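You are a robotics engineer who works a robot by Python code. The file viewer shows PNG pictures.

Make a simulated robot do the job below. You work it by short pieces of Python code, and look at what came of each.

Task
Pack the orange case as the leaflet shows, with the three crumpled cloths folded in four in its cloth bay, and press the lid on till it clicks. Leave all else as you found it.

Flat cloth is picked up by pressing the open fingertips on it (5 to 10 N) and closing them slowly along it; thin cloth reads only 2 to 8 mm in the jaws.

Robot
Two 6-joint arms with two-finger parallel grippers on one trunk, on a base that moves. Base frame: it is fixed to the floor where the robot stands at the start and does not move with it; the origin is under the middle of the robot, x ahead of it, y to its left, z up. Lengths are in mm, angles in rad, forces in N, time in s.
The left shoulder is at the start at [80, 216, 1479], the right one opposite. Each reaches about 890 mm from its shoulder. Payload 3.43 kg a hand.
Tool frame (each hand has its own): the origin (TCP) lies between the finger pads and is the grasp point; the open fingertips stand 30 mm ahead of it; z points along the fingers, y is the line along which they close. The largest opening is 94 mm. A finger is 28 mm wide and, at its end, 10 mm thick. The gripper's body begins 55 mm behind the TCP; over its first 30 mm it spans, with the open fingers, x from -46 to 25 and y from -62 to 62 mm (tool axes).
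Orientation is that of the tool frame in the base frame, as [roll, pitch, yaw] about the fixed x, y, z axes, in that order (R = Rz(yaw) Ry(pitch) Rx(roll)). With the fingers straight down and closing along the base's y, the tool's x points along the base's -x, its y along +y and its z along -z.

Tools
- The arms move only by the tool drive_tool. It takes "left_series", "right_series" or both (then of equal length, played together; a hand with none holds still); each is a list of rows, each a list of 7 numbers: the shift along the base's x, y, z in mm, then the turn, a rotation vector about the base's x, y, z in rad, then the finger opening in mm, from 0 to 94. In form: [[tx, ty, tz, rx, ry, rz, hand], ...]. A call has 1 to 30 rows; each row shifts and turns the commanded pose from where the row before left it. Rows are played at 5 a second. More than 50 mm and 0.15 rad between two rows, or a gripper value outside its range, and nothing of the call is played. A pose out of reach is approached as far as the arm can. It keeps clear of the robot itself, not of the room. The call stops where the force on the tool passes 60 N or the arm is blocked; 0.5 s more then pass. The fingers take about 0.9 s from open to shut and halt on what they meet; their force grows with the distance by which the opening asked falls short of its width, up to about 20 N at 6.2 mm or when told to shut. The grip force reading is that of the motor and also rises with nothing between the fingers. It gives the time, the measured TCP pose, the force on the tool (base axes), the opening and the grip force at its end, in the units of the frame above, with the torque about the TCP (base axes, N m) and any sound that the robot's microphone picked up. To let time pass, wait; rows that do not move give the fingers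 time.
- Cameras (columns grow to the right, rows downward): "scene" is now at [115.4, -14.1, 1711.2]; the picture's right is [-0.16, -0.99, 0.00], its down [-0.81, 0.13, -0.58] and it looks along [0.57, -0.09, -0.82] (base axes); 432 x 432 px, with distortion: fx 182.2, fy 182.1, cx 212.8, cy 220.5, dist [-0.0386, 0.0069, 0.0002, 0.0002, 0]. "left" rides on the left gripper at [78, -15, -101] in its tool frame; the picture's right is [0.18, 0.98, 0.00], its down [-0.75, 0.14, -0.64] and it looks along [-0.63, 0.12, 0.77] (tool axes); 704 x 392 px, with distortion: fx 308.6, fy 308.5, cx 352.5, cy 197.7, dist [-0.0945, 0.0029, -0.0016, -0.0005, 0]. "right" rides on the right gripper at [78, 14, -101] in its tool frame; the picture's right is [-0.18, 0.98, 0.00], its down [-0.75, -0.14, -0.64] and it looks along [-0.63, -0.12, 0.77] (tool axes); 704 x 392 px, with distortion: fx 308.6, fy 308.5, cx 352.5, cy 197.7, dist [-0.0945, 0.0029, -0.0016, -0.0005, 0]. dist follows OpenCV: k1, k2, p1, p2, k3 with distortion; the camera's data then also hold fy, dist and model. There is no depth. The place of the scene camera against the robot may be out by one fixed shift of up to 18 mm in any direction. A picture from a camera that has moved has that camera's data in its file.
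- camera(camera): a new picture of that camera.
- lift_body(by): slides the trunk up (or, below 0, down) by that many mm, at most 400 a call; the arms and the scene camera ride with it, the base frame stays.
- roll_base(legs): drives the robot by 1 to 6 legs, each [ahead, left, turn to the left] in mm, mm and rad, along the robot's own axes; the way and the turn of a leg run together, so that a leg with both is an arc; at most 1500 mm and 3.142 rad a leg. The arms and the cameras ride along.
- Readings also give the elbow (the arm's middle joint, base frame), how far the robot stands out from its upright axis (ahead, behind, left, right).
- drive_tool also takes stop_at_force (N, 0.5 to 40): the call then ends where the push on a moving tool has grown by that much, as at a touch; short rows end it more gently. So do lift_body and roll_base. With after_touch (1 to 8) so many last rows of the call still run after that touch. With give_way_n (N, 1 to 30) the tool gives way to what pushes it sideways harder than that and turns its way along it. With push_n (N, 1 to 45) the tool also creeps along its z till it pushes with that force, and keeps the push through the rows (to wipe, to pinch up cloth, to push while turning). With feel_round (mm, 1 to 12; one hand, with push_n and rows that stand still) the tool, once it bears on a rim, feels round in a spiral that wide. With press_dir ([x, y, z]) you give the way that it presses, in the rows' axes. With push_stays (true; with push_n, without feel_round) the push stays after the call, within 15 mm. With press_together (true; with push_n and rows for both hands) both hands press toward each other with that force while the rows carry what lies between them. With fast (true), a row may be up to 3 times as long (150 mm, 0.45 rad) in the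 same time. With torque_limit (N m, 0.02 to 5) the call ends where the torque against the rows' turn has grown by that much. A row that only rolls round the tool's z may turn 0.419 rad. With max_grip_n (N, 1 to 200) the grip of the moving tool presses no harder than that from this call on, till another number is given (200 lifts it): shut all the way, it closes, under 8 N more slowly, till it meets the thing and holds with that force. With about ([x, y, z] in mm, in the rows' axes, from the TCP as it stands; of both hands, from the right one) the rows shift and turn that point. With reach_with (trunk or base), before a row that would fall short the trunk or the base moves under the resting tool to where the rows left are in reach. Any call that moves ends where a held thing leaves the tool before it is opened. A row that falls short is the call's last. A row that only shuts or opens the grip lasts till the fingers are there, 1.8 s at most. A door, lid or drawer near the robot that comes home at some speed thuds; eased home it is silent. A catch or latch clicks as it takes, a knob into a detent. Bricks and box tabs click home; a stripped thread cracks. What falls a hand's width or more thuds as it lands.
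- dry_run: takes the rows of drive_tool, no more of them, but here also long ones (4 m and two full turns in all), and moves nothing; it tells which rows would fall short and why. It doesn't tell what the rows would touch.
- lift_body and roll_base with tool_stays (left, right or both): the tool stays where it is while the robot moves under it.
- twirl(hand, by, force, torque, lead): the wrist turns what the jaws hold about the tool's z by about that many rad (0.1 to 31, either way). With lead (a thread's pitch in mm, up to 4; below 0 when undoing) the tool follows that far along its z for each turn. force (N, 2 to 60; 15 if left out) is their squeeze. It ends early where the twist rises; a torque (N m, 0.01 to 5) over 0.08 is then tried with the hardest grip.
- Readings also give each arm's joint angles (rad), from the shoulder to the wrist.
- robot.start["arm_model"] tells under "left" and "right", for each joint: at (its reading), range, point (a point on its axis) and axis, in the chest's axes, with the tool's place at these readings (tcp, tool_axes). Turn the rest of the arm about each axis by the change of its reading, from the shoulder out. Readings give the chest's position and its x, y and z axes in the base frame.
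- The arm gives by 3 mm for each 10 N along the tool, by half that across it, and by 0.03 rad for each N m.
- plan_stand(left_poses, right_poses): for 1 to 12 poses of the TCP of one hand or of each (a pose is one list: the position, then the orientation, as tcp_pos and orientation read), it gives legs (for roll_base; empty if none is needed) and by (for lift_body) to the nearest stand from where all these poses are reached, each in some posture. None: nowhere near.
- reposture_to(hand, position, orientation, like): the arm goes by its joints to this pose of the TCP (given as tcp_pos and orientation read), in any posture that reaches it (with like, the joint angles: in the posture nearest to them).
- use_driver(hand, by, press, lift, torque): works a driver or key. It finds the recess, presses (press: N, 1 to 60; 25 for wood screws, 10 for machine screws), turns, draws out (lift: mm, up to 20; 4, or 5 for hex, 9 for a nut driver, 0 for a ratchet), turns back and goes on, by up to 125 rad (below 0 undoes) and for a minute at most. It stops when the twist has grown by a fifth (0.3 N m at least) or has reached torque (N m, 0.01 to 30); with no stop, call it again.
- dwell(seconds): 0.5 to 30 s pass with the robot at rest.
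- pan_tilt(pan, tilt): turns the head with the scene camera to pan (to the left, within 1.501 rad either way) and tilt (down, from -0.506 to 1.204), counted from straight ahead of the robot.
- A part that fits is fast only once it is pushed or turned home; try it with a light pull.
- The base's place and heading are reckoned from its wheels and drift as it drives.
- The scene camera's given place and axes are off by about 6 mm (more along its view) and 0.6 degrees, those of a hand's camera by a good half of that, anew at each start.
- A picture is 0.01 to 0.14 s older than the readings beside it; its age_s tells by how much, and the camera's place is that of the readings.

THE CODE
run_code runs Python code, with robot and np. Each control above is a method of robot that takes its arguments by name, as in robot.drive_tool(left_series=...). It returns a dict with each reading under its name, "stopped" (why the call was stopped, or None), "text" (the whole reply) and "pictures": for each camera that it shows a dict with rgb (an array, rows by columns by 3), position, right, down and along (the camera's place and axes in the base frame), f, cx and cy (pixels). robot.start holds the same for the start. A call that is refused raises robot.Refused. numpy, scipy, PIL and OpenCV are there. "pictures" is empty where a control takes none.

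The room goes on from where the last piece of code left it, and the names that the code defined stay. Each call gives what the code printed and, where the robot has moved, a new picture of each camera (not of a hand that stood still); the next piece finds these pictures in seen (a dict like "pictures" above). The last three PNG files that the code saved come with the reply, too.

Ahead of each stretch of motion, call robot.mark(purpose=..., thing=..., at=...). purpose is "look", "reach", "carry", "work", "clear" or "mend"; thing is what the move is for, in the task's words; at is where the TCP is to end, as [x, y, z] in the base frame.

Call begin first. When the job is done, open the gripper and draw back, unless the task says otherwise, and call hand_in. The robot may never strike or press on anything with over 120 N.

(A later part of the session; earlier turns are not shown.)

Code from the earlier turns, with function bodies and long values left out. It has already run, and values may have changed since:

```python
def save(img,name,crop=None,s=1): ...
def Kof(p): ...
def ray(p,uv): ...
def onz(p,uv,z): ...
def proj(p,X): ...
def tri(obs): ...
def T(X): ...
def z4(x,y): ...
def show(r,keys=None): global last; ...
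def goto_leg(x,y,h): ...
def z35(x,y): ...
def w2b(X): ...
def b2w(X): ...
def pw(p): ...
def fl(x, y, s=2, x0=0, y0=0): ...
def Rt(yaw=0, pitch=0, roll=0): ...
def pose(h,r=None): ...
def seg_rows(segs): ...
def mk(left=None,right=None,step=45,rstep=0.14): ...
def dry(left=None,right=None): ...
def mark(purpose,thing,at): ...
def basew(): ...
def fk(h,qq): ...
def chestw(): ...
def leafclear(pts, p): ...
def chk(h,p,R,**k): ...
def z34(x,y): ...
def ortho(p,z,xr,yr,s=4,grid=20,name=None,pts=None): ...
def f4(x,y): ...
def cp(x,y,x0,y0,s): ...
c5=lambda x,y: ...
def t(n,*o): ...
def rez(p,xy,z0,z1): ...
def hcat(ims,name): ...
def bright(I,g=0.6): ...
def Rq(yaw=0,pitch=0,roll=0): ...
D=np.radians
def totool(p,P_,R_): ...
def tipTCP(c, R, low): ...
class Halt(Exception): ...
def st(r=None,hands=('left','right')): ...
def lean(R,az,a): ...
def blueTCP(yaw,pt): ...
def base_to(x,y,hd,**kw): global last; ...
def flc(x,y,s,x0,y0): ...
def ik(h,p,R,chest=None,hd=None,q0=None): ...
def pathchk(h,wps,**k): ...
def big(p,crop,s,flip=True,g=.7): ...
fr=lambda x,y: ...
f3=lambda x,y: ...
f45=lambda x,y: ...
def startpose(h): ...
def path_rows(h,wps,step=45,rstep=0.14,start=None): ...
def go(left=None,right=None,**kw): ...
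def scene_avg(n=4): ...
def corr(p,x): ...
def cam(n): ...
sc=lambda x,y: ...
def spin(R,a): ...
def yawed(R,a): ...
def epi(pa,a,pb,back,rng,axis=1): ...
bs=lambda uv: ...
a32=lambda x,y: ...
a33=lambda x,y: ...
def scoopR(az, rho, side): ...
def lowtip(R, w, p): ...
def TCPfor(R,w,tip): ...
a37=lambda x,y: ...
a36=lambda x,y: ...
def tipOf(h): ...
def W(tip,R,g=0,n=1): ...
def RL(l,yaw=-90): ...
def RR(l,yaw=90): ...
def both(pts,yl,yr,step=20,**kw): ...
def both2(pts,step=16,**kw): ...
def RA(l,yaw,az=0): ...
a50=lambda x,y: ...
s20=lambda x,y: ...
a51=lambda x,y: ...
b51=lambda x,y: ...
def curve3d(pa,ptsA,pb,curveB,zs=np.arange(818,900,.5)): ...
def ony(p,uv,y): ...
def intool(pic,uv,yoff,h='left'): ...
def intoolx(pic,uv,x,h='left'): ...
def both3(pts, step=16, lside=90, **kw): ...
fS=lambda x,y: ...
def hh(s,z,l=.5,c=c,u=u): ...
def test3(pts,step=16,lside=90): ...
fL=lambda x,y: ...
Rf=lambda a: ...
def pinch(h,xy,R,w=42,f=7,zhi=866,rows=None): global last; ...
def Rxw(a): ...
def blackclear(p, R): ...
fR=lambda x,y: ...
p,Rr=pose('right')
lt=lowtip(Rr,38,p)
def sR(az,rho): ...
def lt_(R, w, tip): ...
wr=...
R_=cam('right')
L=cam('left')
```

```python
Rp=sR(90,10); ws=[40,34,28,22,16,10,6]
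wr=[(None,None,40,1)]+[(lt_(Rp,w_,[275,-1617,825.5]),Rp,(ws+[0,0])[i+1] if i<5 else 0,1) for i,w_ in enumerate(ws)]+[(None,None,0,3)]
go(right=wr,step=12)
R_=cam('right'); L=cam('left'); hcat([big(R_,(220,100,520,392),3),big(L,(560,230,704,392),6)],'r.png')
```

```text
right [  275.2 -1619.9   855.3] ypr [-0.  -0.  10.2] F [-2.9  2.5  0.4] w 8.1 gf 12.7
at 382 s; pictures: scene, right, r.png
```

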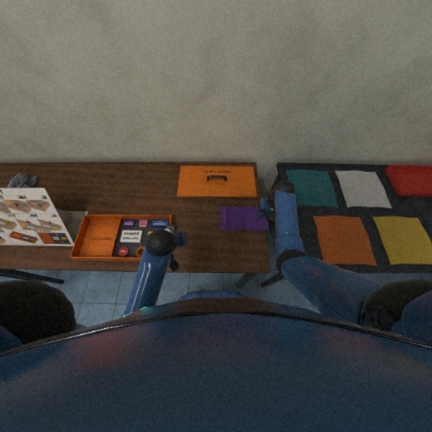

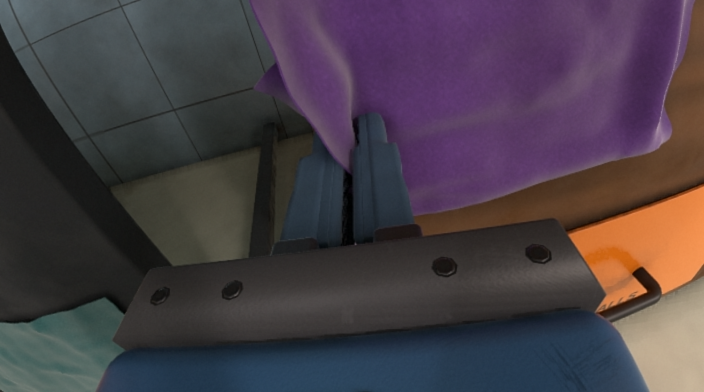

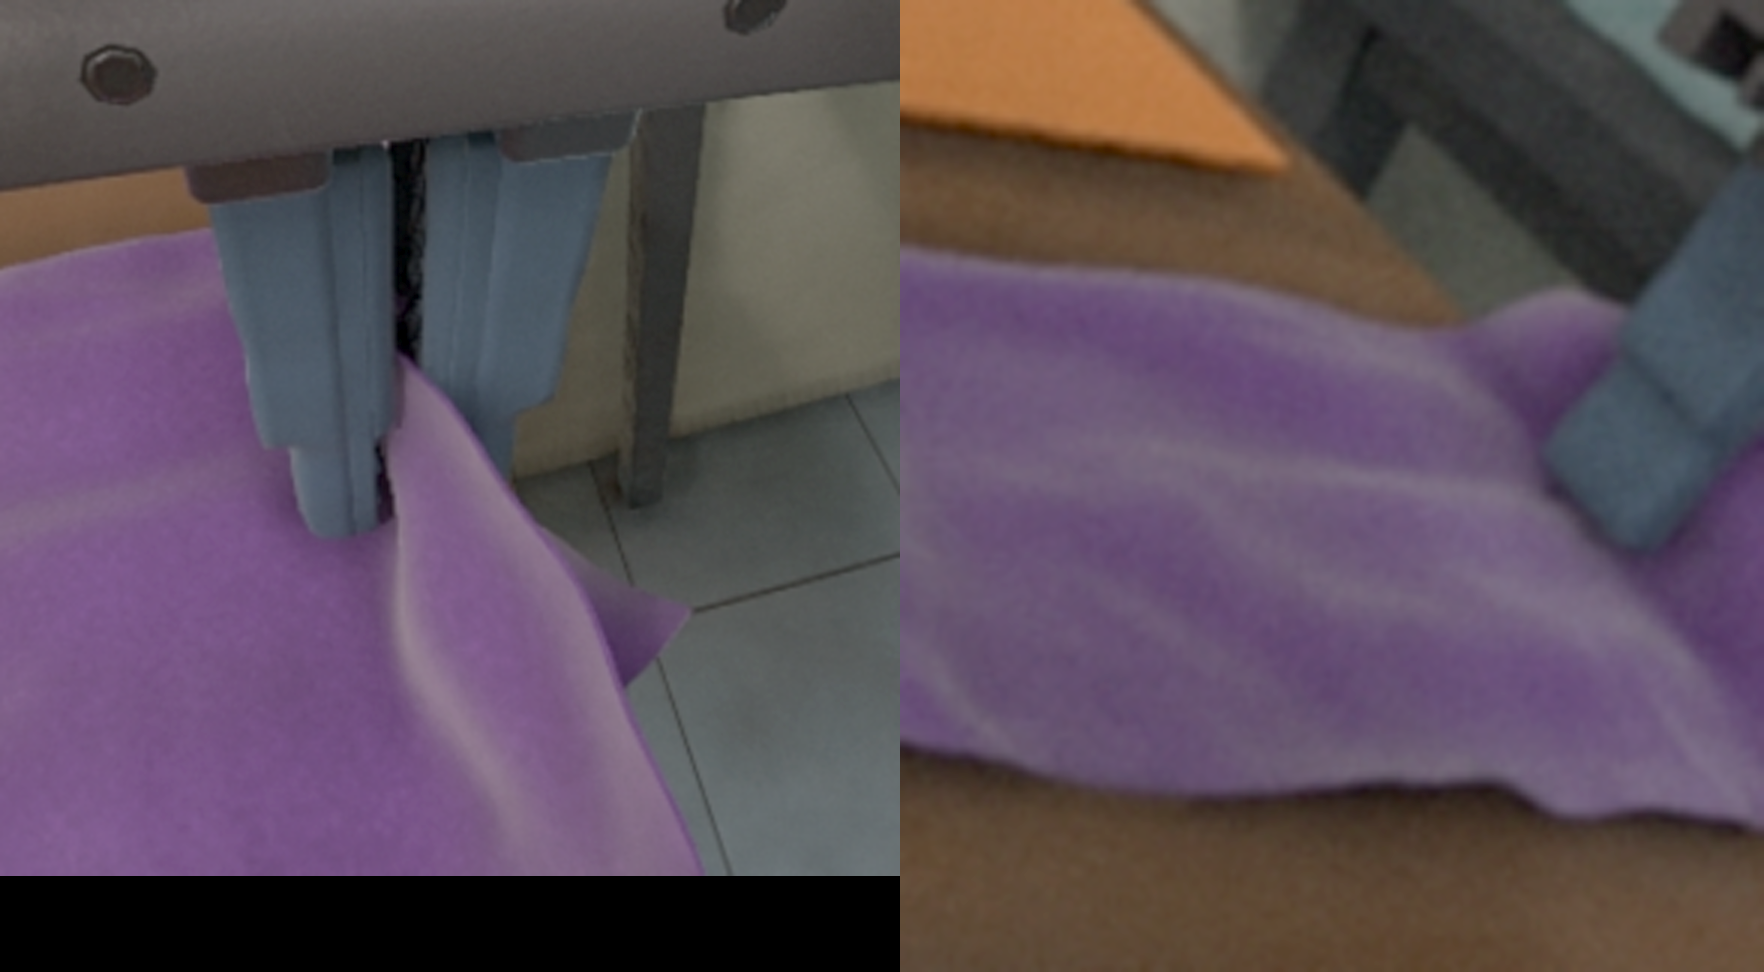

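```python
mark('work','purple cloth',[275,-1549,858])
go(right=[W([275,-1625,850],Rf(18)),W([275,-1660,872],Rf(32))],step=12)
R_=cam('right'); L=cam('left'); hcat([big(R_,(220,100,520,392),3),big(L,(520,230,704,392),5.5)],'r.png')
```

```text
right [  273.9 -1676.5   897.2] ypr [-0.  -0.  32.2] F [-2.5  1.7 -0.3] w 8.1 gf 12.7
at 384 s; pictures: scene, right, r.png
```

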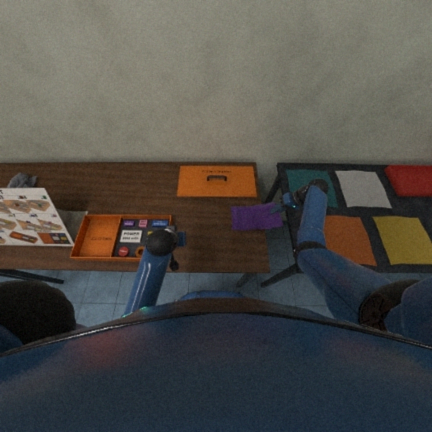

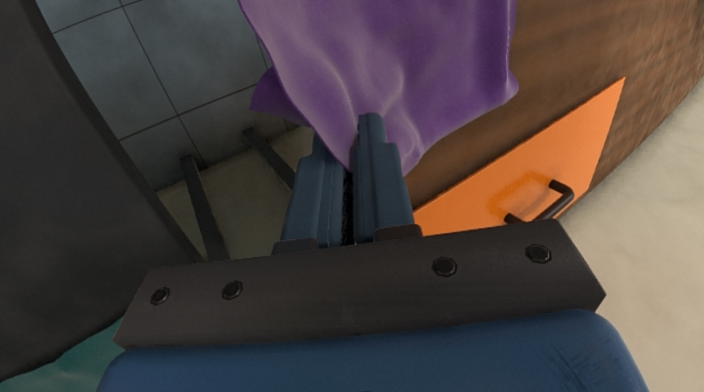

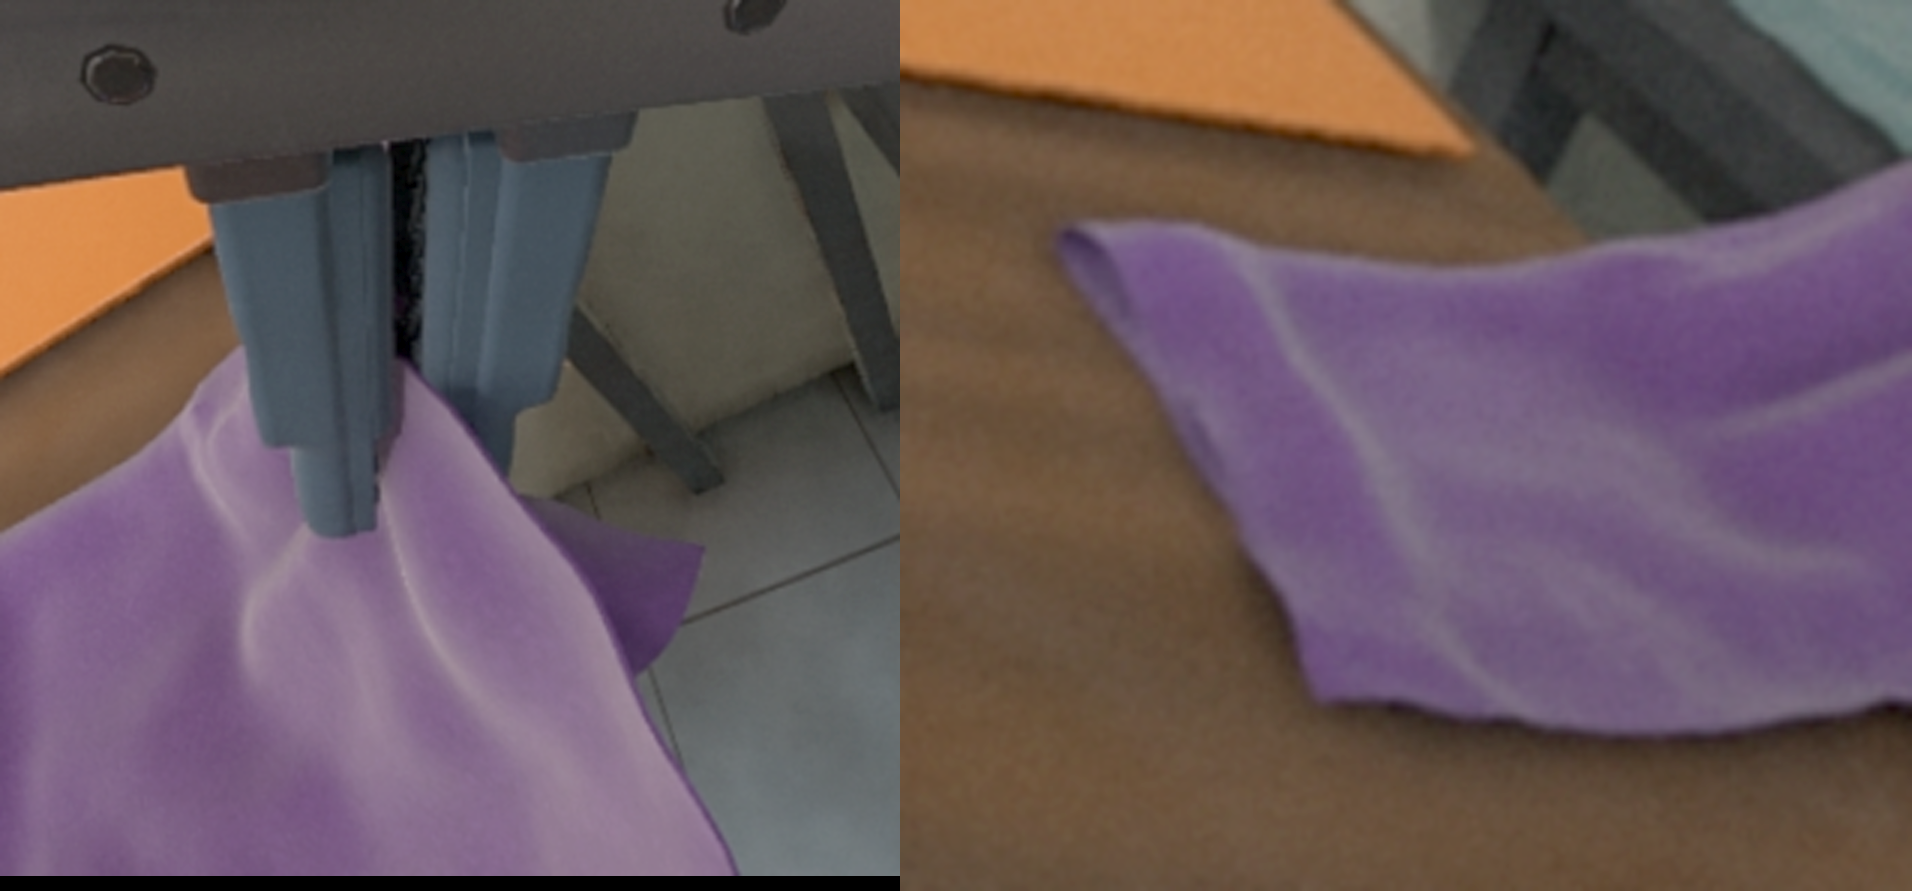

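```python
go(right=[W([275,-1712,892],Rf(40))],step=12)
R_=cam('right'); L=cam('left')
bright(ortho(L,826,(170,360),(-1690,-1480),s=4,grid=20),.6).save('l.png')
bright(ortho(R_,824,(170,360),(-1690,-1480),s=4,grid=20),.6).save('o.png')
```

```text
right [  275.5 -1732.1   916. ] ypr [-0.1 -0.  40. ] F [-2.1  2.5  0.9] w 8.0 gf 12.6
at 386 s; pictures: scene, right, l.png, o.png
```

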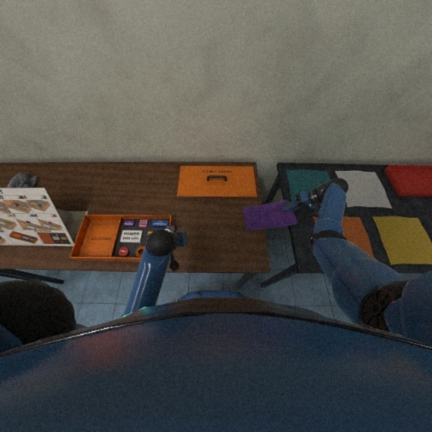

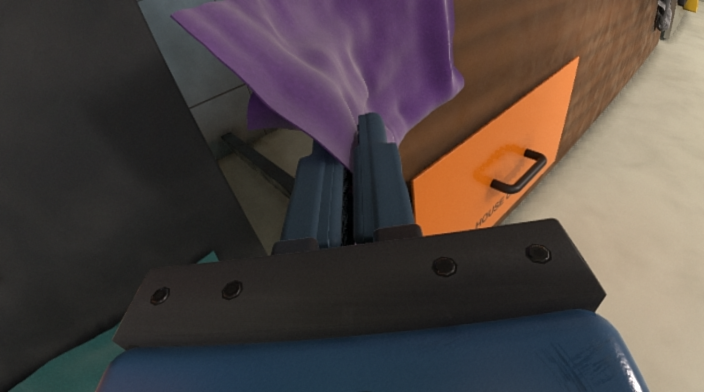

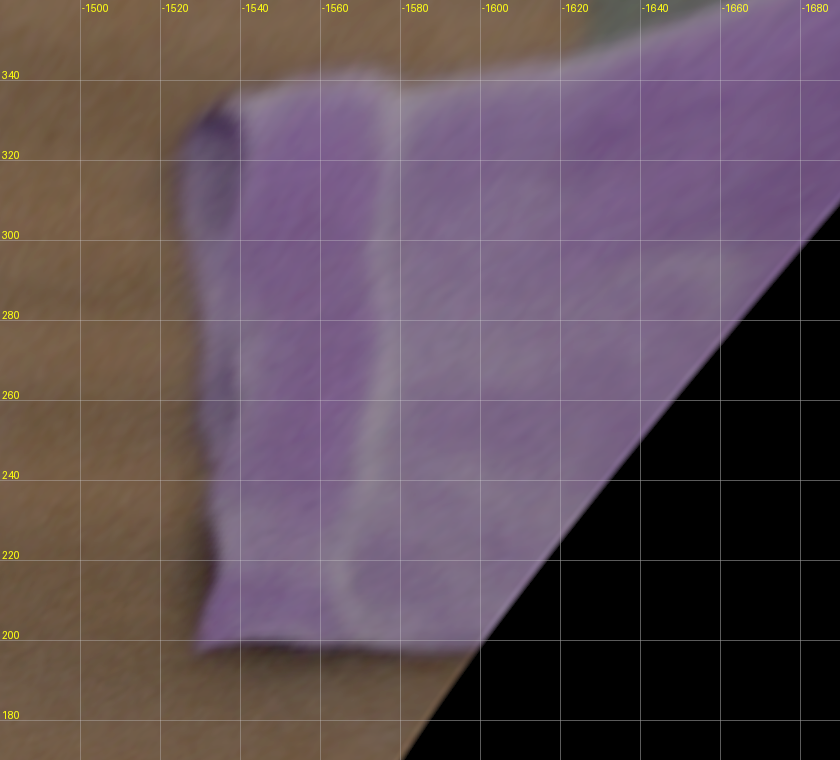

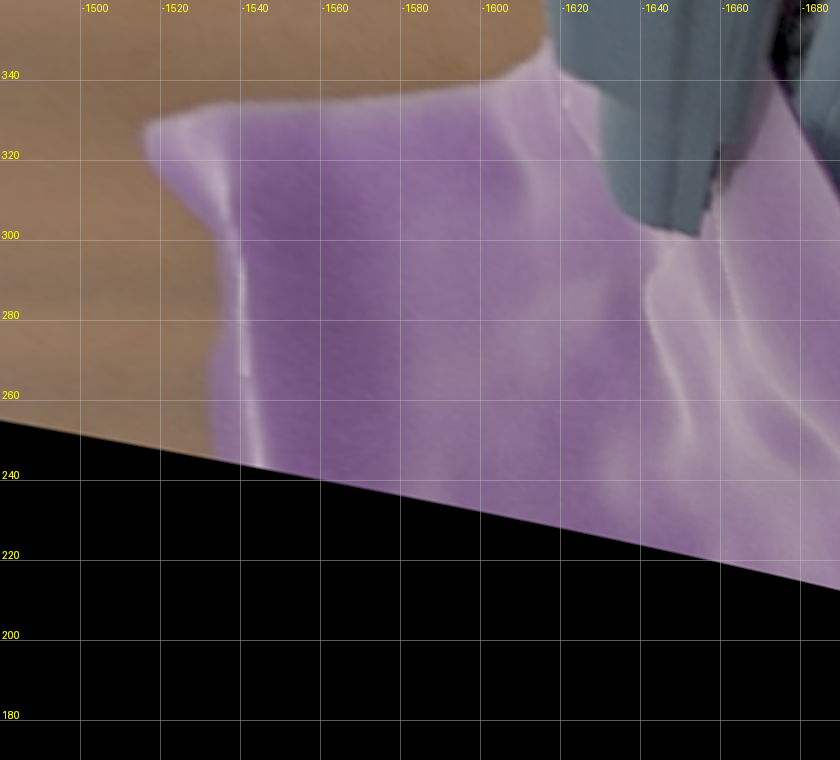

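```python
go(right=[W([275,-1692,910],Rf(22)),W([275,-1652,915],Rf(-3)),W([275,-1612,897],Rf(-25)),W([275,-1584,862],Rf(-42))],step=12,rstep=.12)
R_=cam('right'); L=cam('left'); S=scene_avg(4)
hcat([big(R_,(170,60,620,392),2.4),big(L,(520,210,704,392),4.6)],'r.png')
```

```text
right [  274.9 -1562.7   882.9] ypr [ -0.   -0.2 -42.3] F [-0.3 -1.8  0.7] w 6.3 gf 9.4
at 390 s; pictures: scene, right, r.png
```

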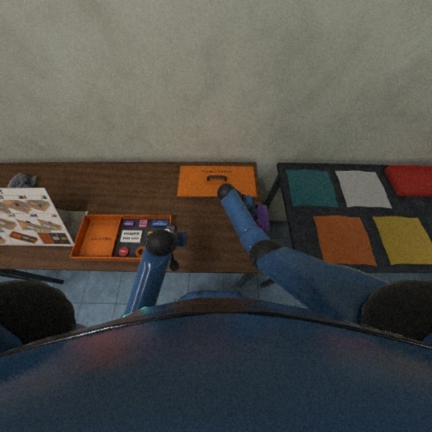

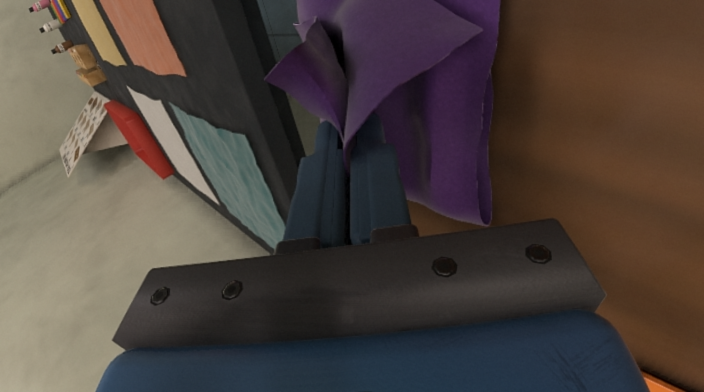

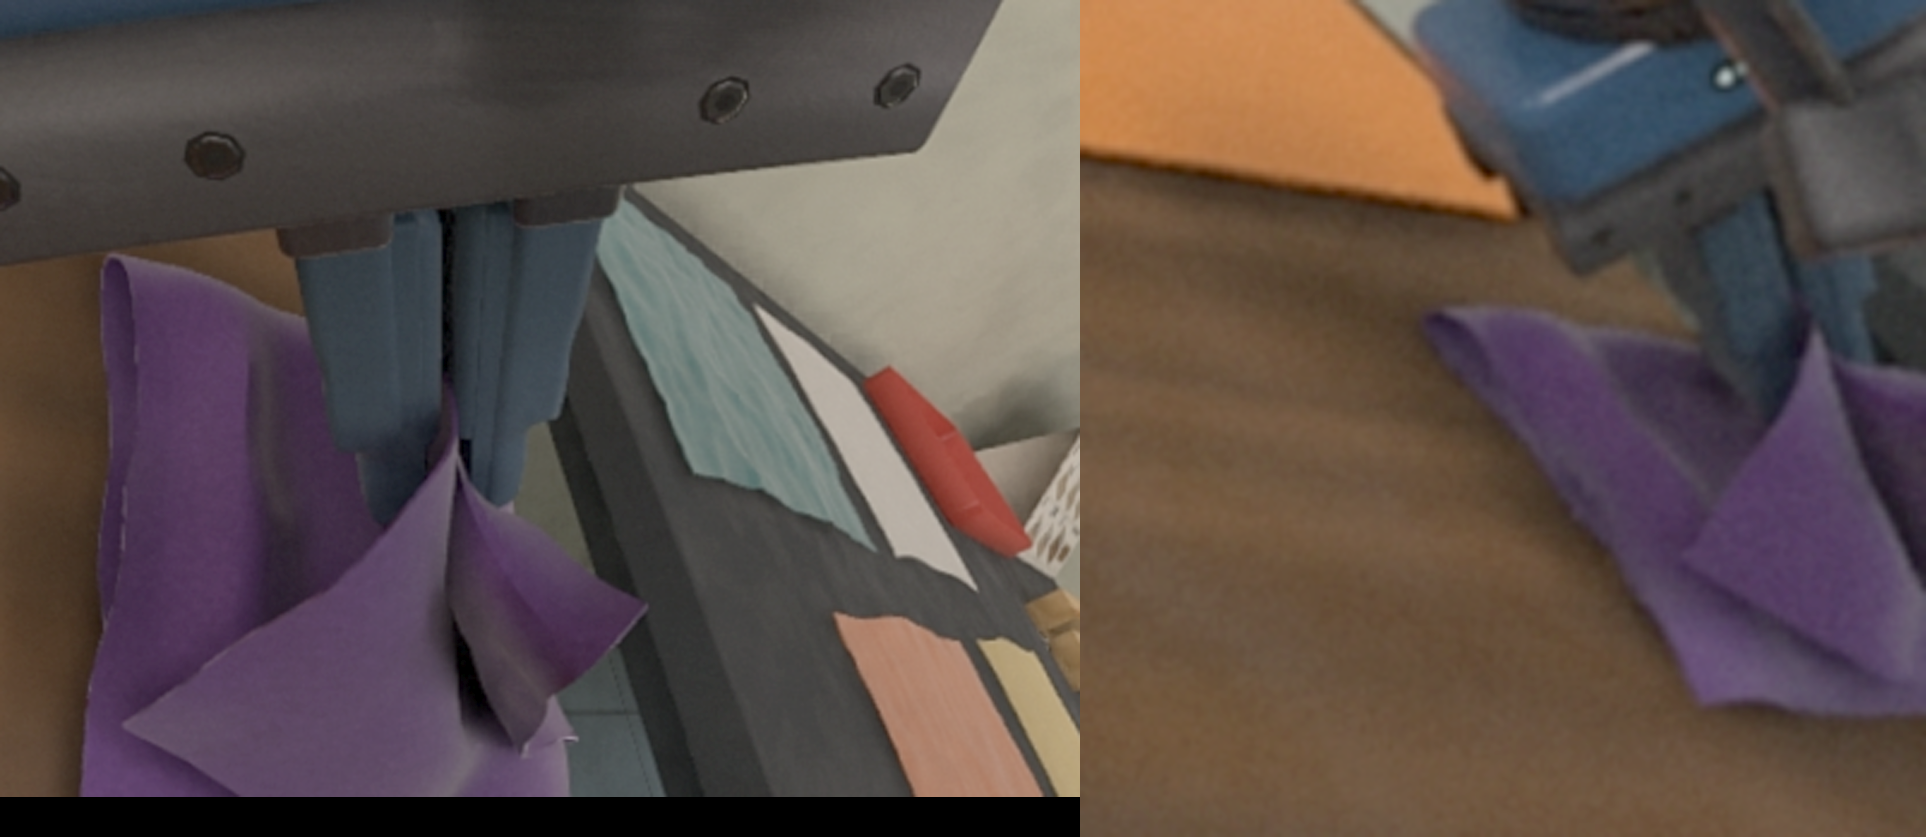

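```python
Re=Rf(-48)
go(right=[W([275,-1571,843],Re,0),W([275,-1571,845],Re,22,3)],step=10,quiet=True)
mark('clear','purple cloth',[275,-1500,915])
go(right=[W([275,-1540,852],Re,24),W([275,-1522,880],Rf(-35),30)],step=14)
R_=cam('right'); L=cam('left'); S=scene_avg(4)
hcat([big(R_,(170,60,620,392),2.4),big(L,(520,210,704,392),4.6)],'r.png')
```

```text
right [  274.2 -1504.6   905.9] ypr [  0.1   0.5 -34.9] F [-0.  -0.3 -1.4] w 30.2 gf 0.0
at 393 s; pictures: scene, right, r.png
```

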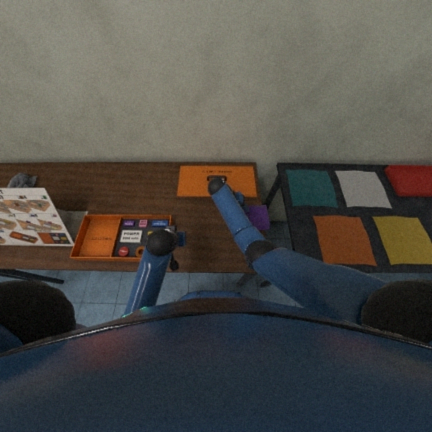

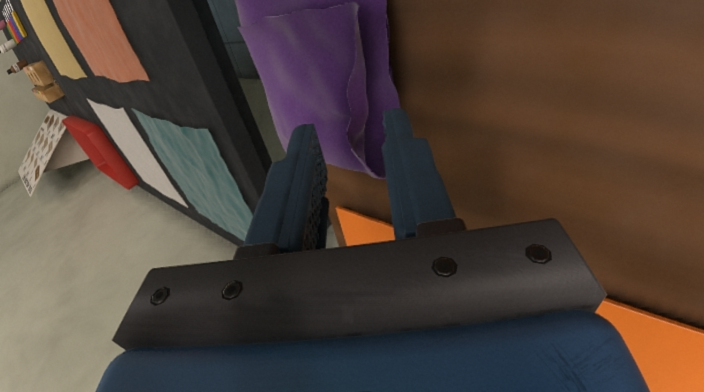

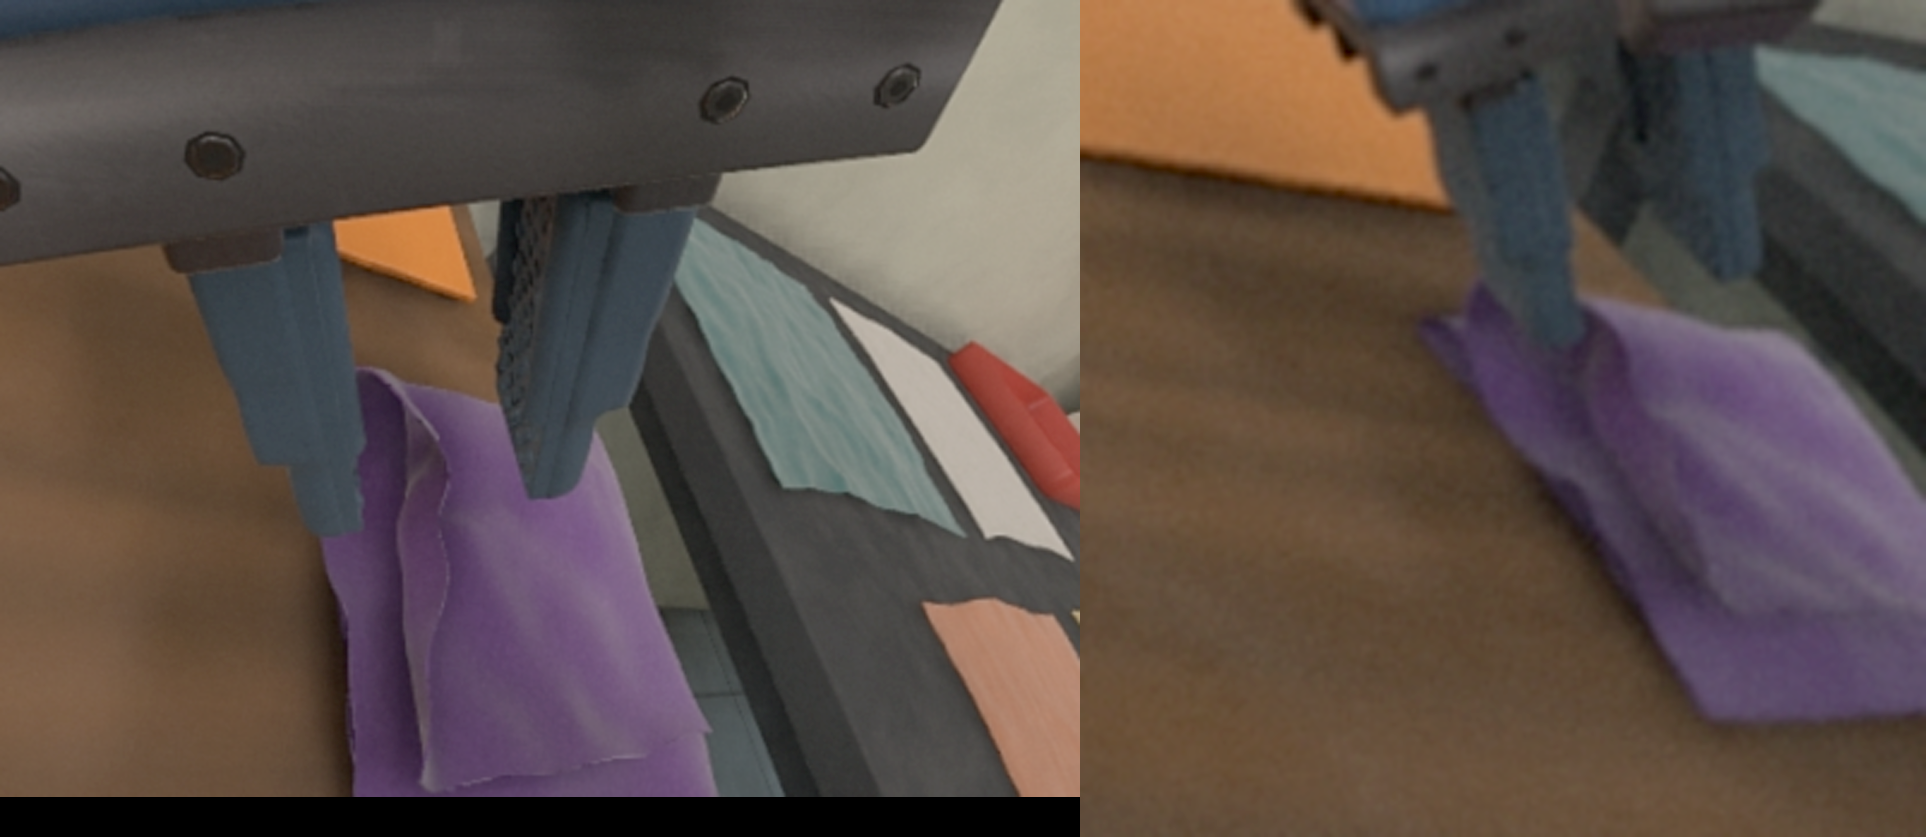

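```python
hcat([bright(ortho(R_,830,(170,360),(-1690,-1490),s=4.5,grid=20),.6),bright(ortho(L,832,(170,360),(-1690,-1490),s=4.5,grid=20),.6)],'o.png')
```

```text
at 393 s; pictures: o.png
```

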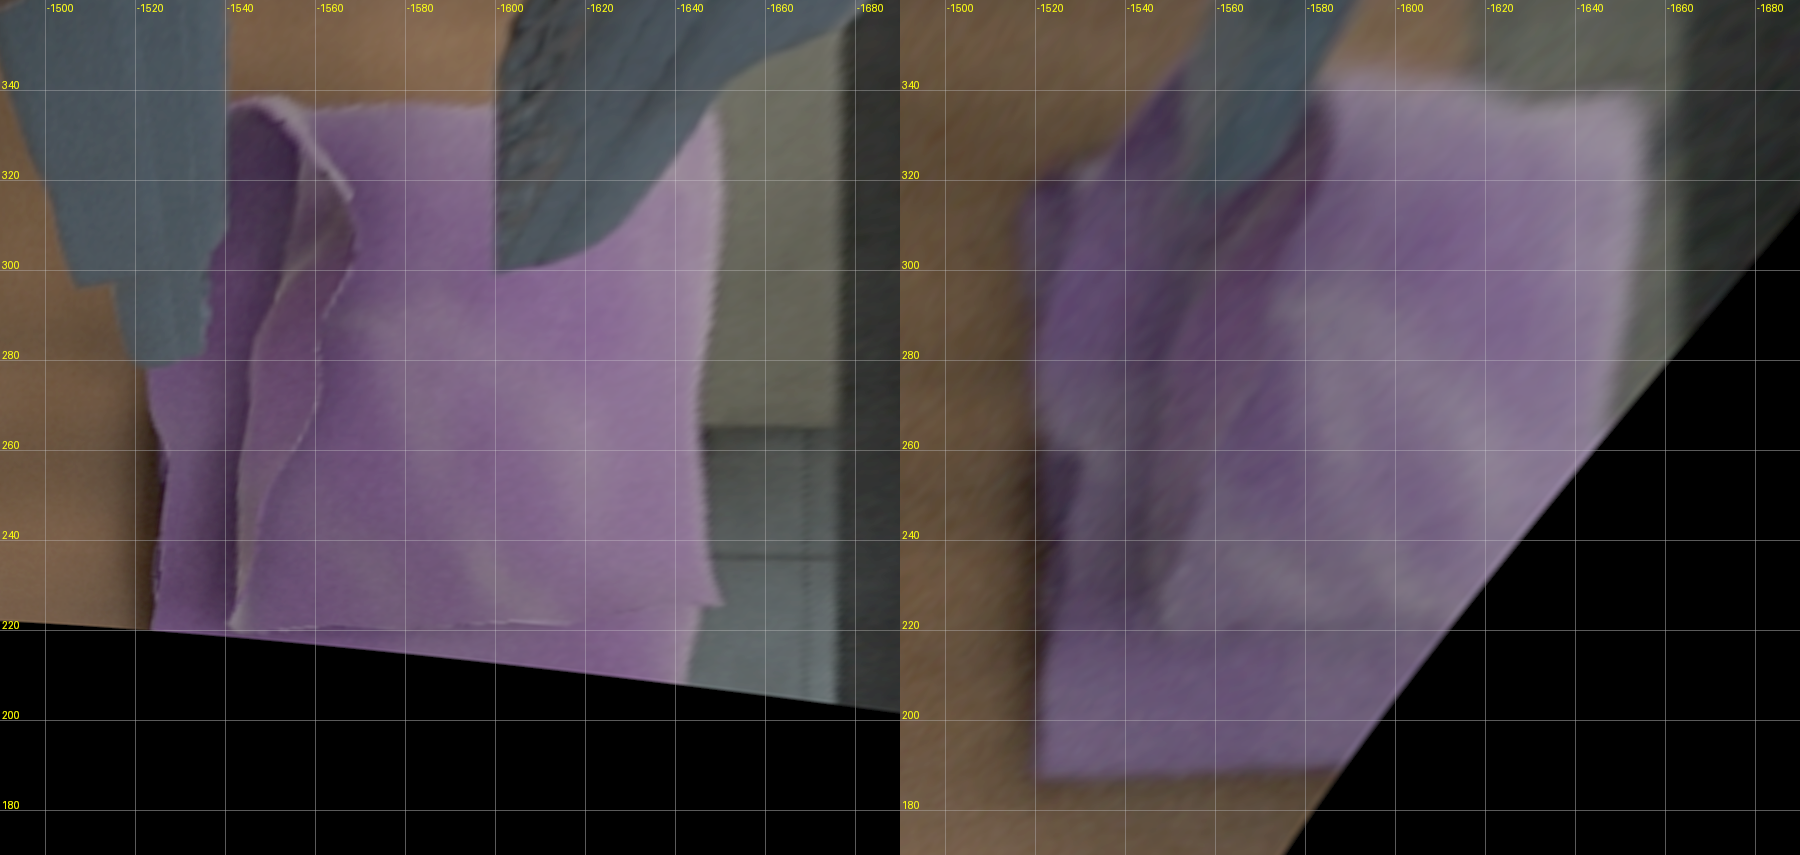

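```python
Rg=sR(76,57)
wr=[W([274,-1580,895],Rf(0),50),W([272,-1650,890],sR(82,32),66),(TCPfor(Rg,70,[270,-1668,838]),Rg,70),(TCPfor(Rg,70,[272,-1662,815]),Rg,70)]
print([blackclear(w_[0],w_[1]) for w_ in wr],blackclear(TCPfor(Rg,70,[275,-1636,809]),Rg))
mark('reach','purple cloth',TCPfor(Rg,70,[275,-1636,815]))
go(right=wr,step=25)
R_=cam('right'); hcat([big(R_,(200,60,620,392),3)],'r.png')
```

```text
[(None, 158), (104, None), (37, None), (14, None)] (19, None)
  right [  271.3 -1668.2   859.9] ypr [-13.7   0.1  57. ] F [-1.5  2.3  1.2] w 70.3 gf 0.1
at 396 s; pictures: scene, right, r.png
```

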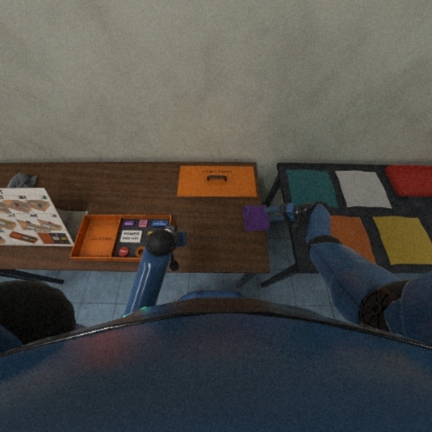

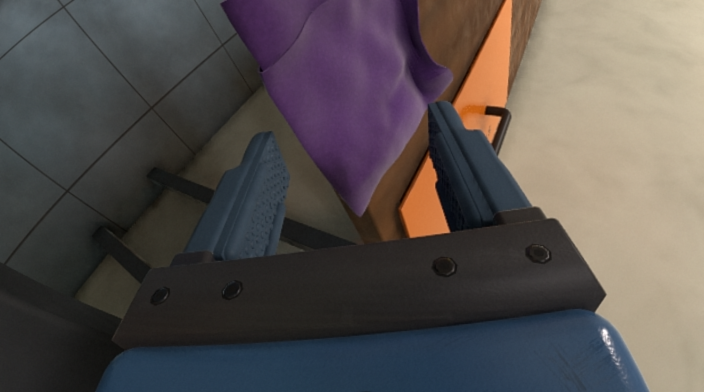

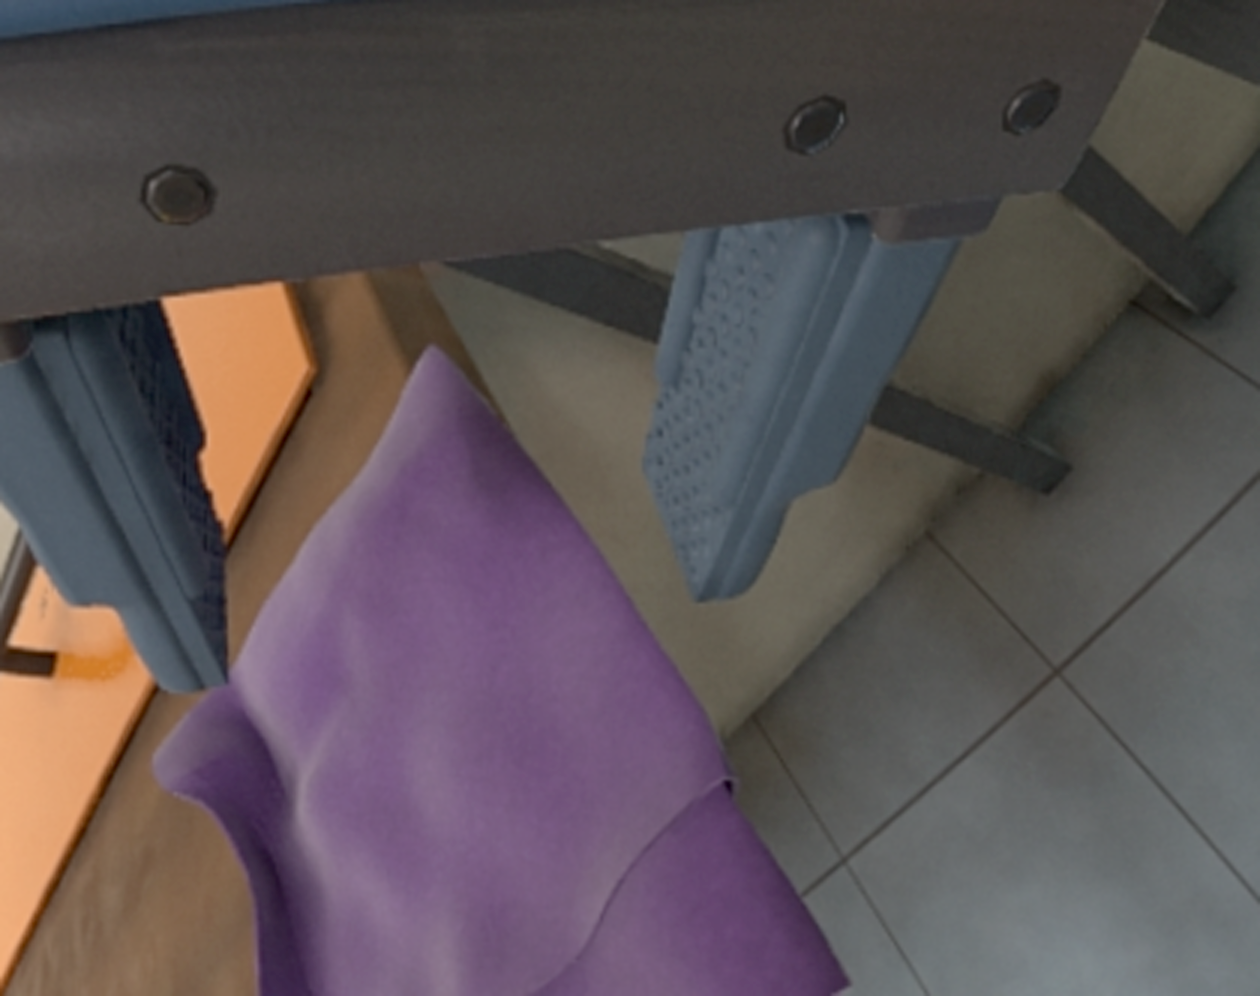

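```python
fR=lambda x,y: fl(x,y,3,200,60)
for q in [(433,345),(520,445),(600,560),(690,690),(733,780),(848,985)]: print(q,[np.round(onz(R_,fR(*q),z)).tolist() for z in (830,824,818)])
print('edge',np.round(onz(R_,fR(405,360),819)))
go(right=[(TCPfor(Rg,70,[274,-1654,809]),Rg,70),(TCPfor(Rg,70,[276,-1635.5,807]),Rg,70)],step=10)
R_=cam('right'); hcat([big(R_,(260,100,560,392),3.4)],'r.png')
```

```text
(433, 345) [[337.0, -1649.0, 830.0], [347.0, -1644.0, 824.0], [357.0, -1639.0, 818.0]]
(520, 445) [[294.0, -1655.0, 830.0], [302.0, -1651.0, 824.0], [309.0, -1647.0, 818.0]]
(600, 560) [[263.0, -1658.0, 830.0], [269.0, -1654.0, 824.0], [274.0, -1649.0, 818.0]]
(690, 690) [[237.0, -1659.0, 830.0], [241.0, -1656.0, 824.0], [245.0, -1652.0, 818.0]]
(733, 780) [[224.0, -1658.0, 830.0], [227.0, -1654.0, 824.0], [230.0, -1650.0, 818.0]]
(848, 985) [[199.0, -1658.0, 830.0], [200.0, -1653.0, 824.0], [202.0, -1649.0, 818.0]]
edge [  364. -1630.   819.]
  right [  274.  -1641.8   853. ] ypr [-13.7   0.1  56.8] F [-0.6 -0.4  0.4] w 70.3 gf 0.0
at 397 s; pictures: scene, right, r.png
```

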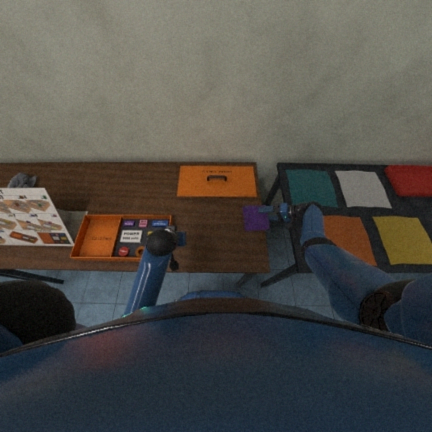

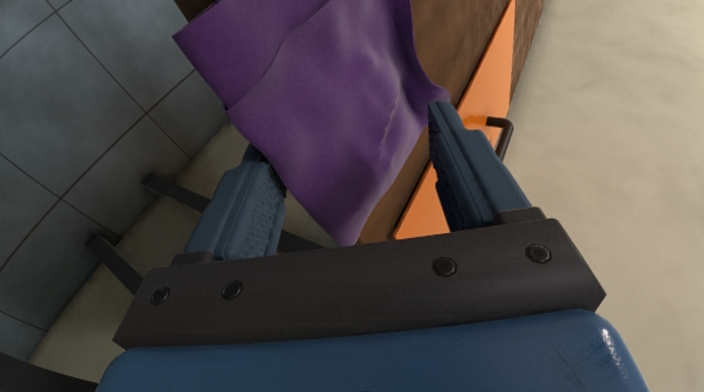

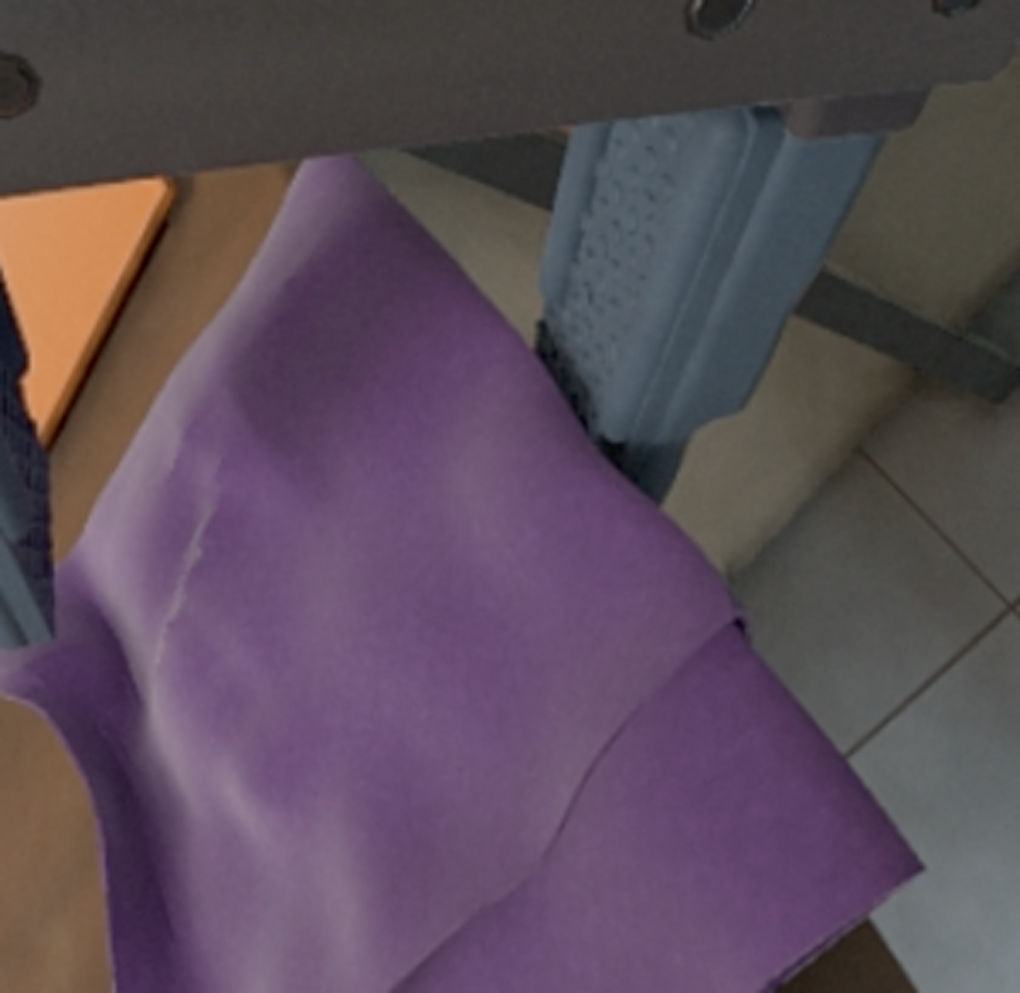

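```python
ws=[62,54,46,38,30,22,14,8]; tips=[[276,-1636.5,811],[276,-1637.5,815],[276,-1637.5,819],[276,-1637,823],[276,-1636,827],[276,-1634,831],[276,-1631,834],[276,-1628,836]]
wr=[(None,None,62,1)]+[(TCPfor(Rg,w_,tp),Rg,(ws[1:-1]+[0,0])[i],1) for i,(w_,tp) in enumerate(zip(ws,tips))]
print([blackclear(w_[0],w_[1]) for w_ in wr[1:]])
go(right=wr+[(None,None,0,3)],step=12)
R_=cam('right'); hcat([big(R_,(260,100,560,392),3.4)],'r.png')
```

```text
[(14, None), (15, None), (13, None), (14, None), (12, None), (12, None), (15, None), (14, None)]
  right [  271.3 -1650.    855.3] ypr [-14.5  -0.4  56.6] F [-0.7  0.1 -0.4] w 3.6 gf 19.9
at 401 s; pictures: scene, right, r.png
```

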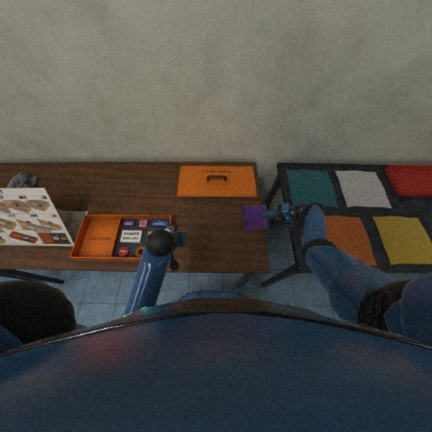

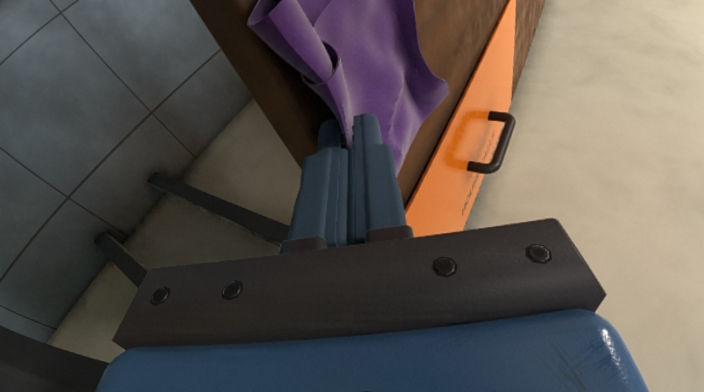

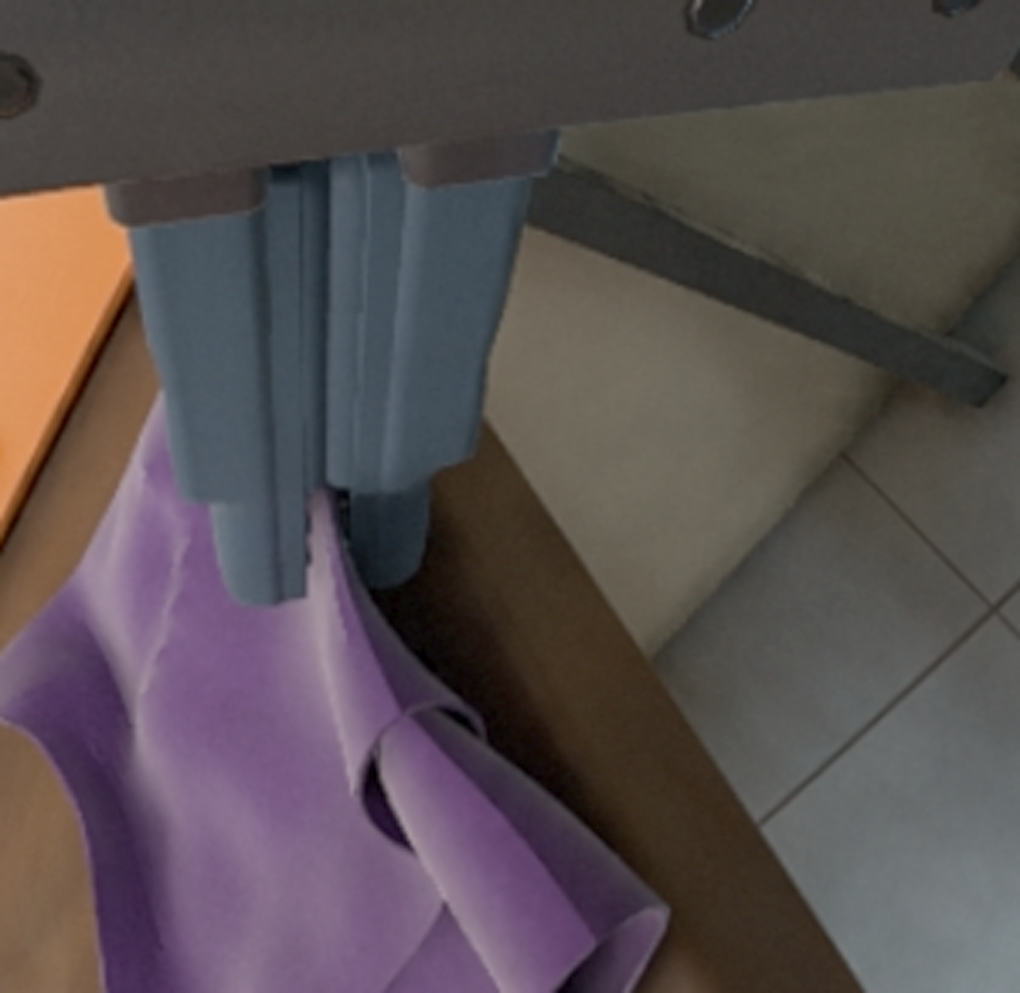

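```python
mark('carry','purple cloth',[150,-872,860])
go(right=[W([276,-1612,870],sR(80,58)),W([274,-1590,905],sR(84,58))],step=12)
R_=cam('right'); L=cam('left'); hcat([big(R_,(200,130,520,392),3),big(L,(500,190,704,392),4.6)],'r.png')
```

```text
right [  271.5 -1615.1   920.7] ypr [-5.8  0.2 58.5] F [-0.1  1.9 -0.4] w 3.6 gf 20.1
at 403 s; pictures: scene, right, r.png
```

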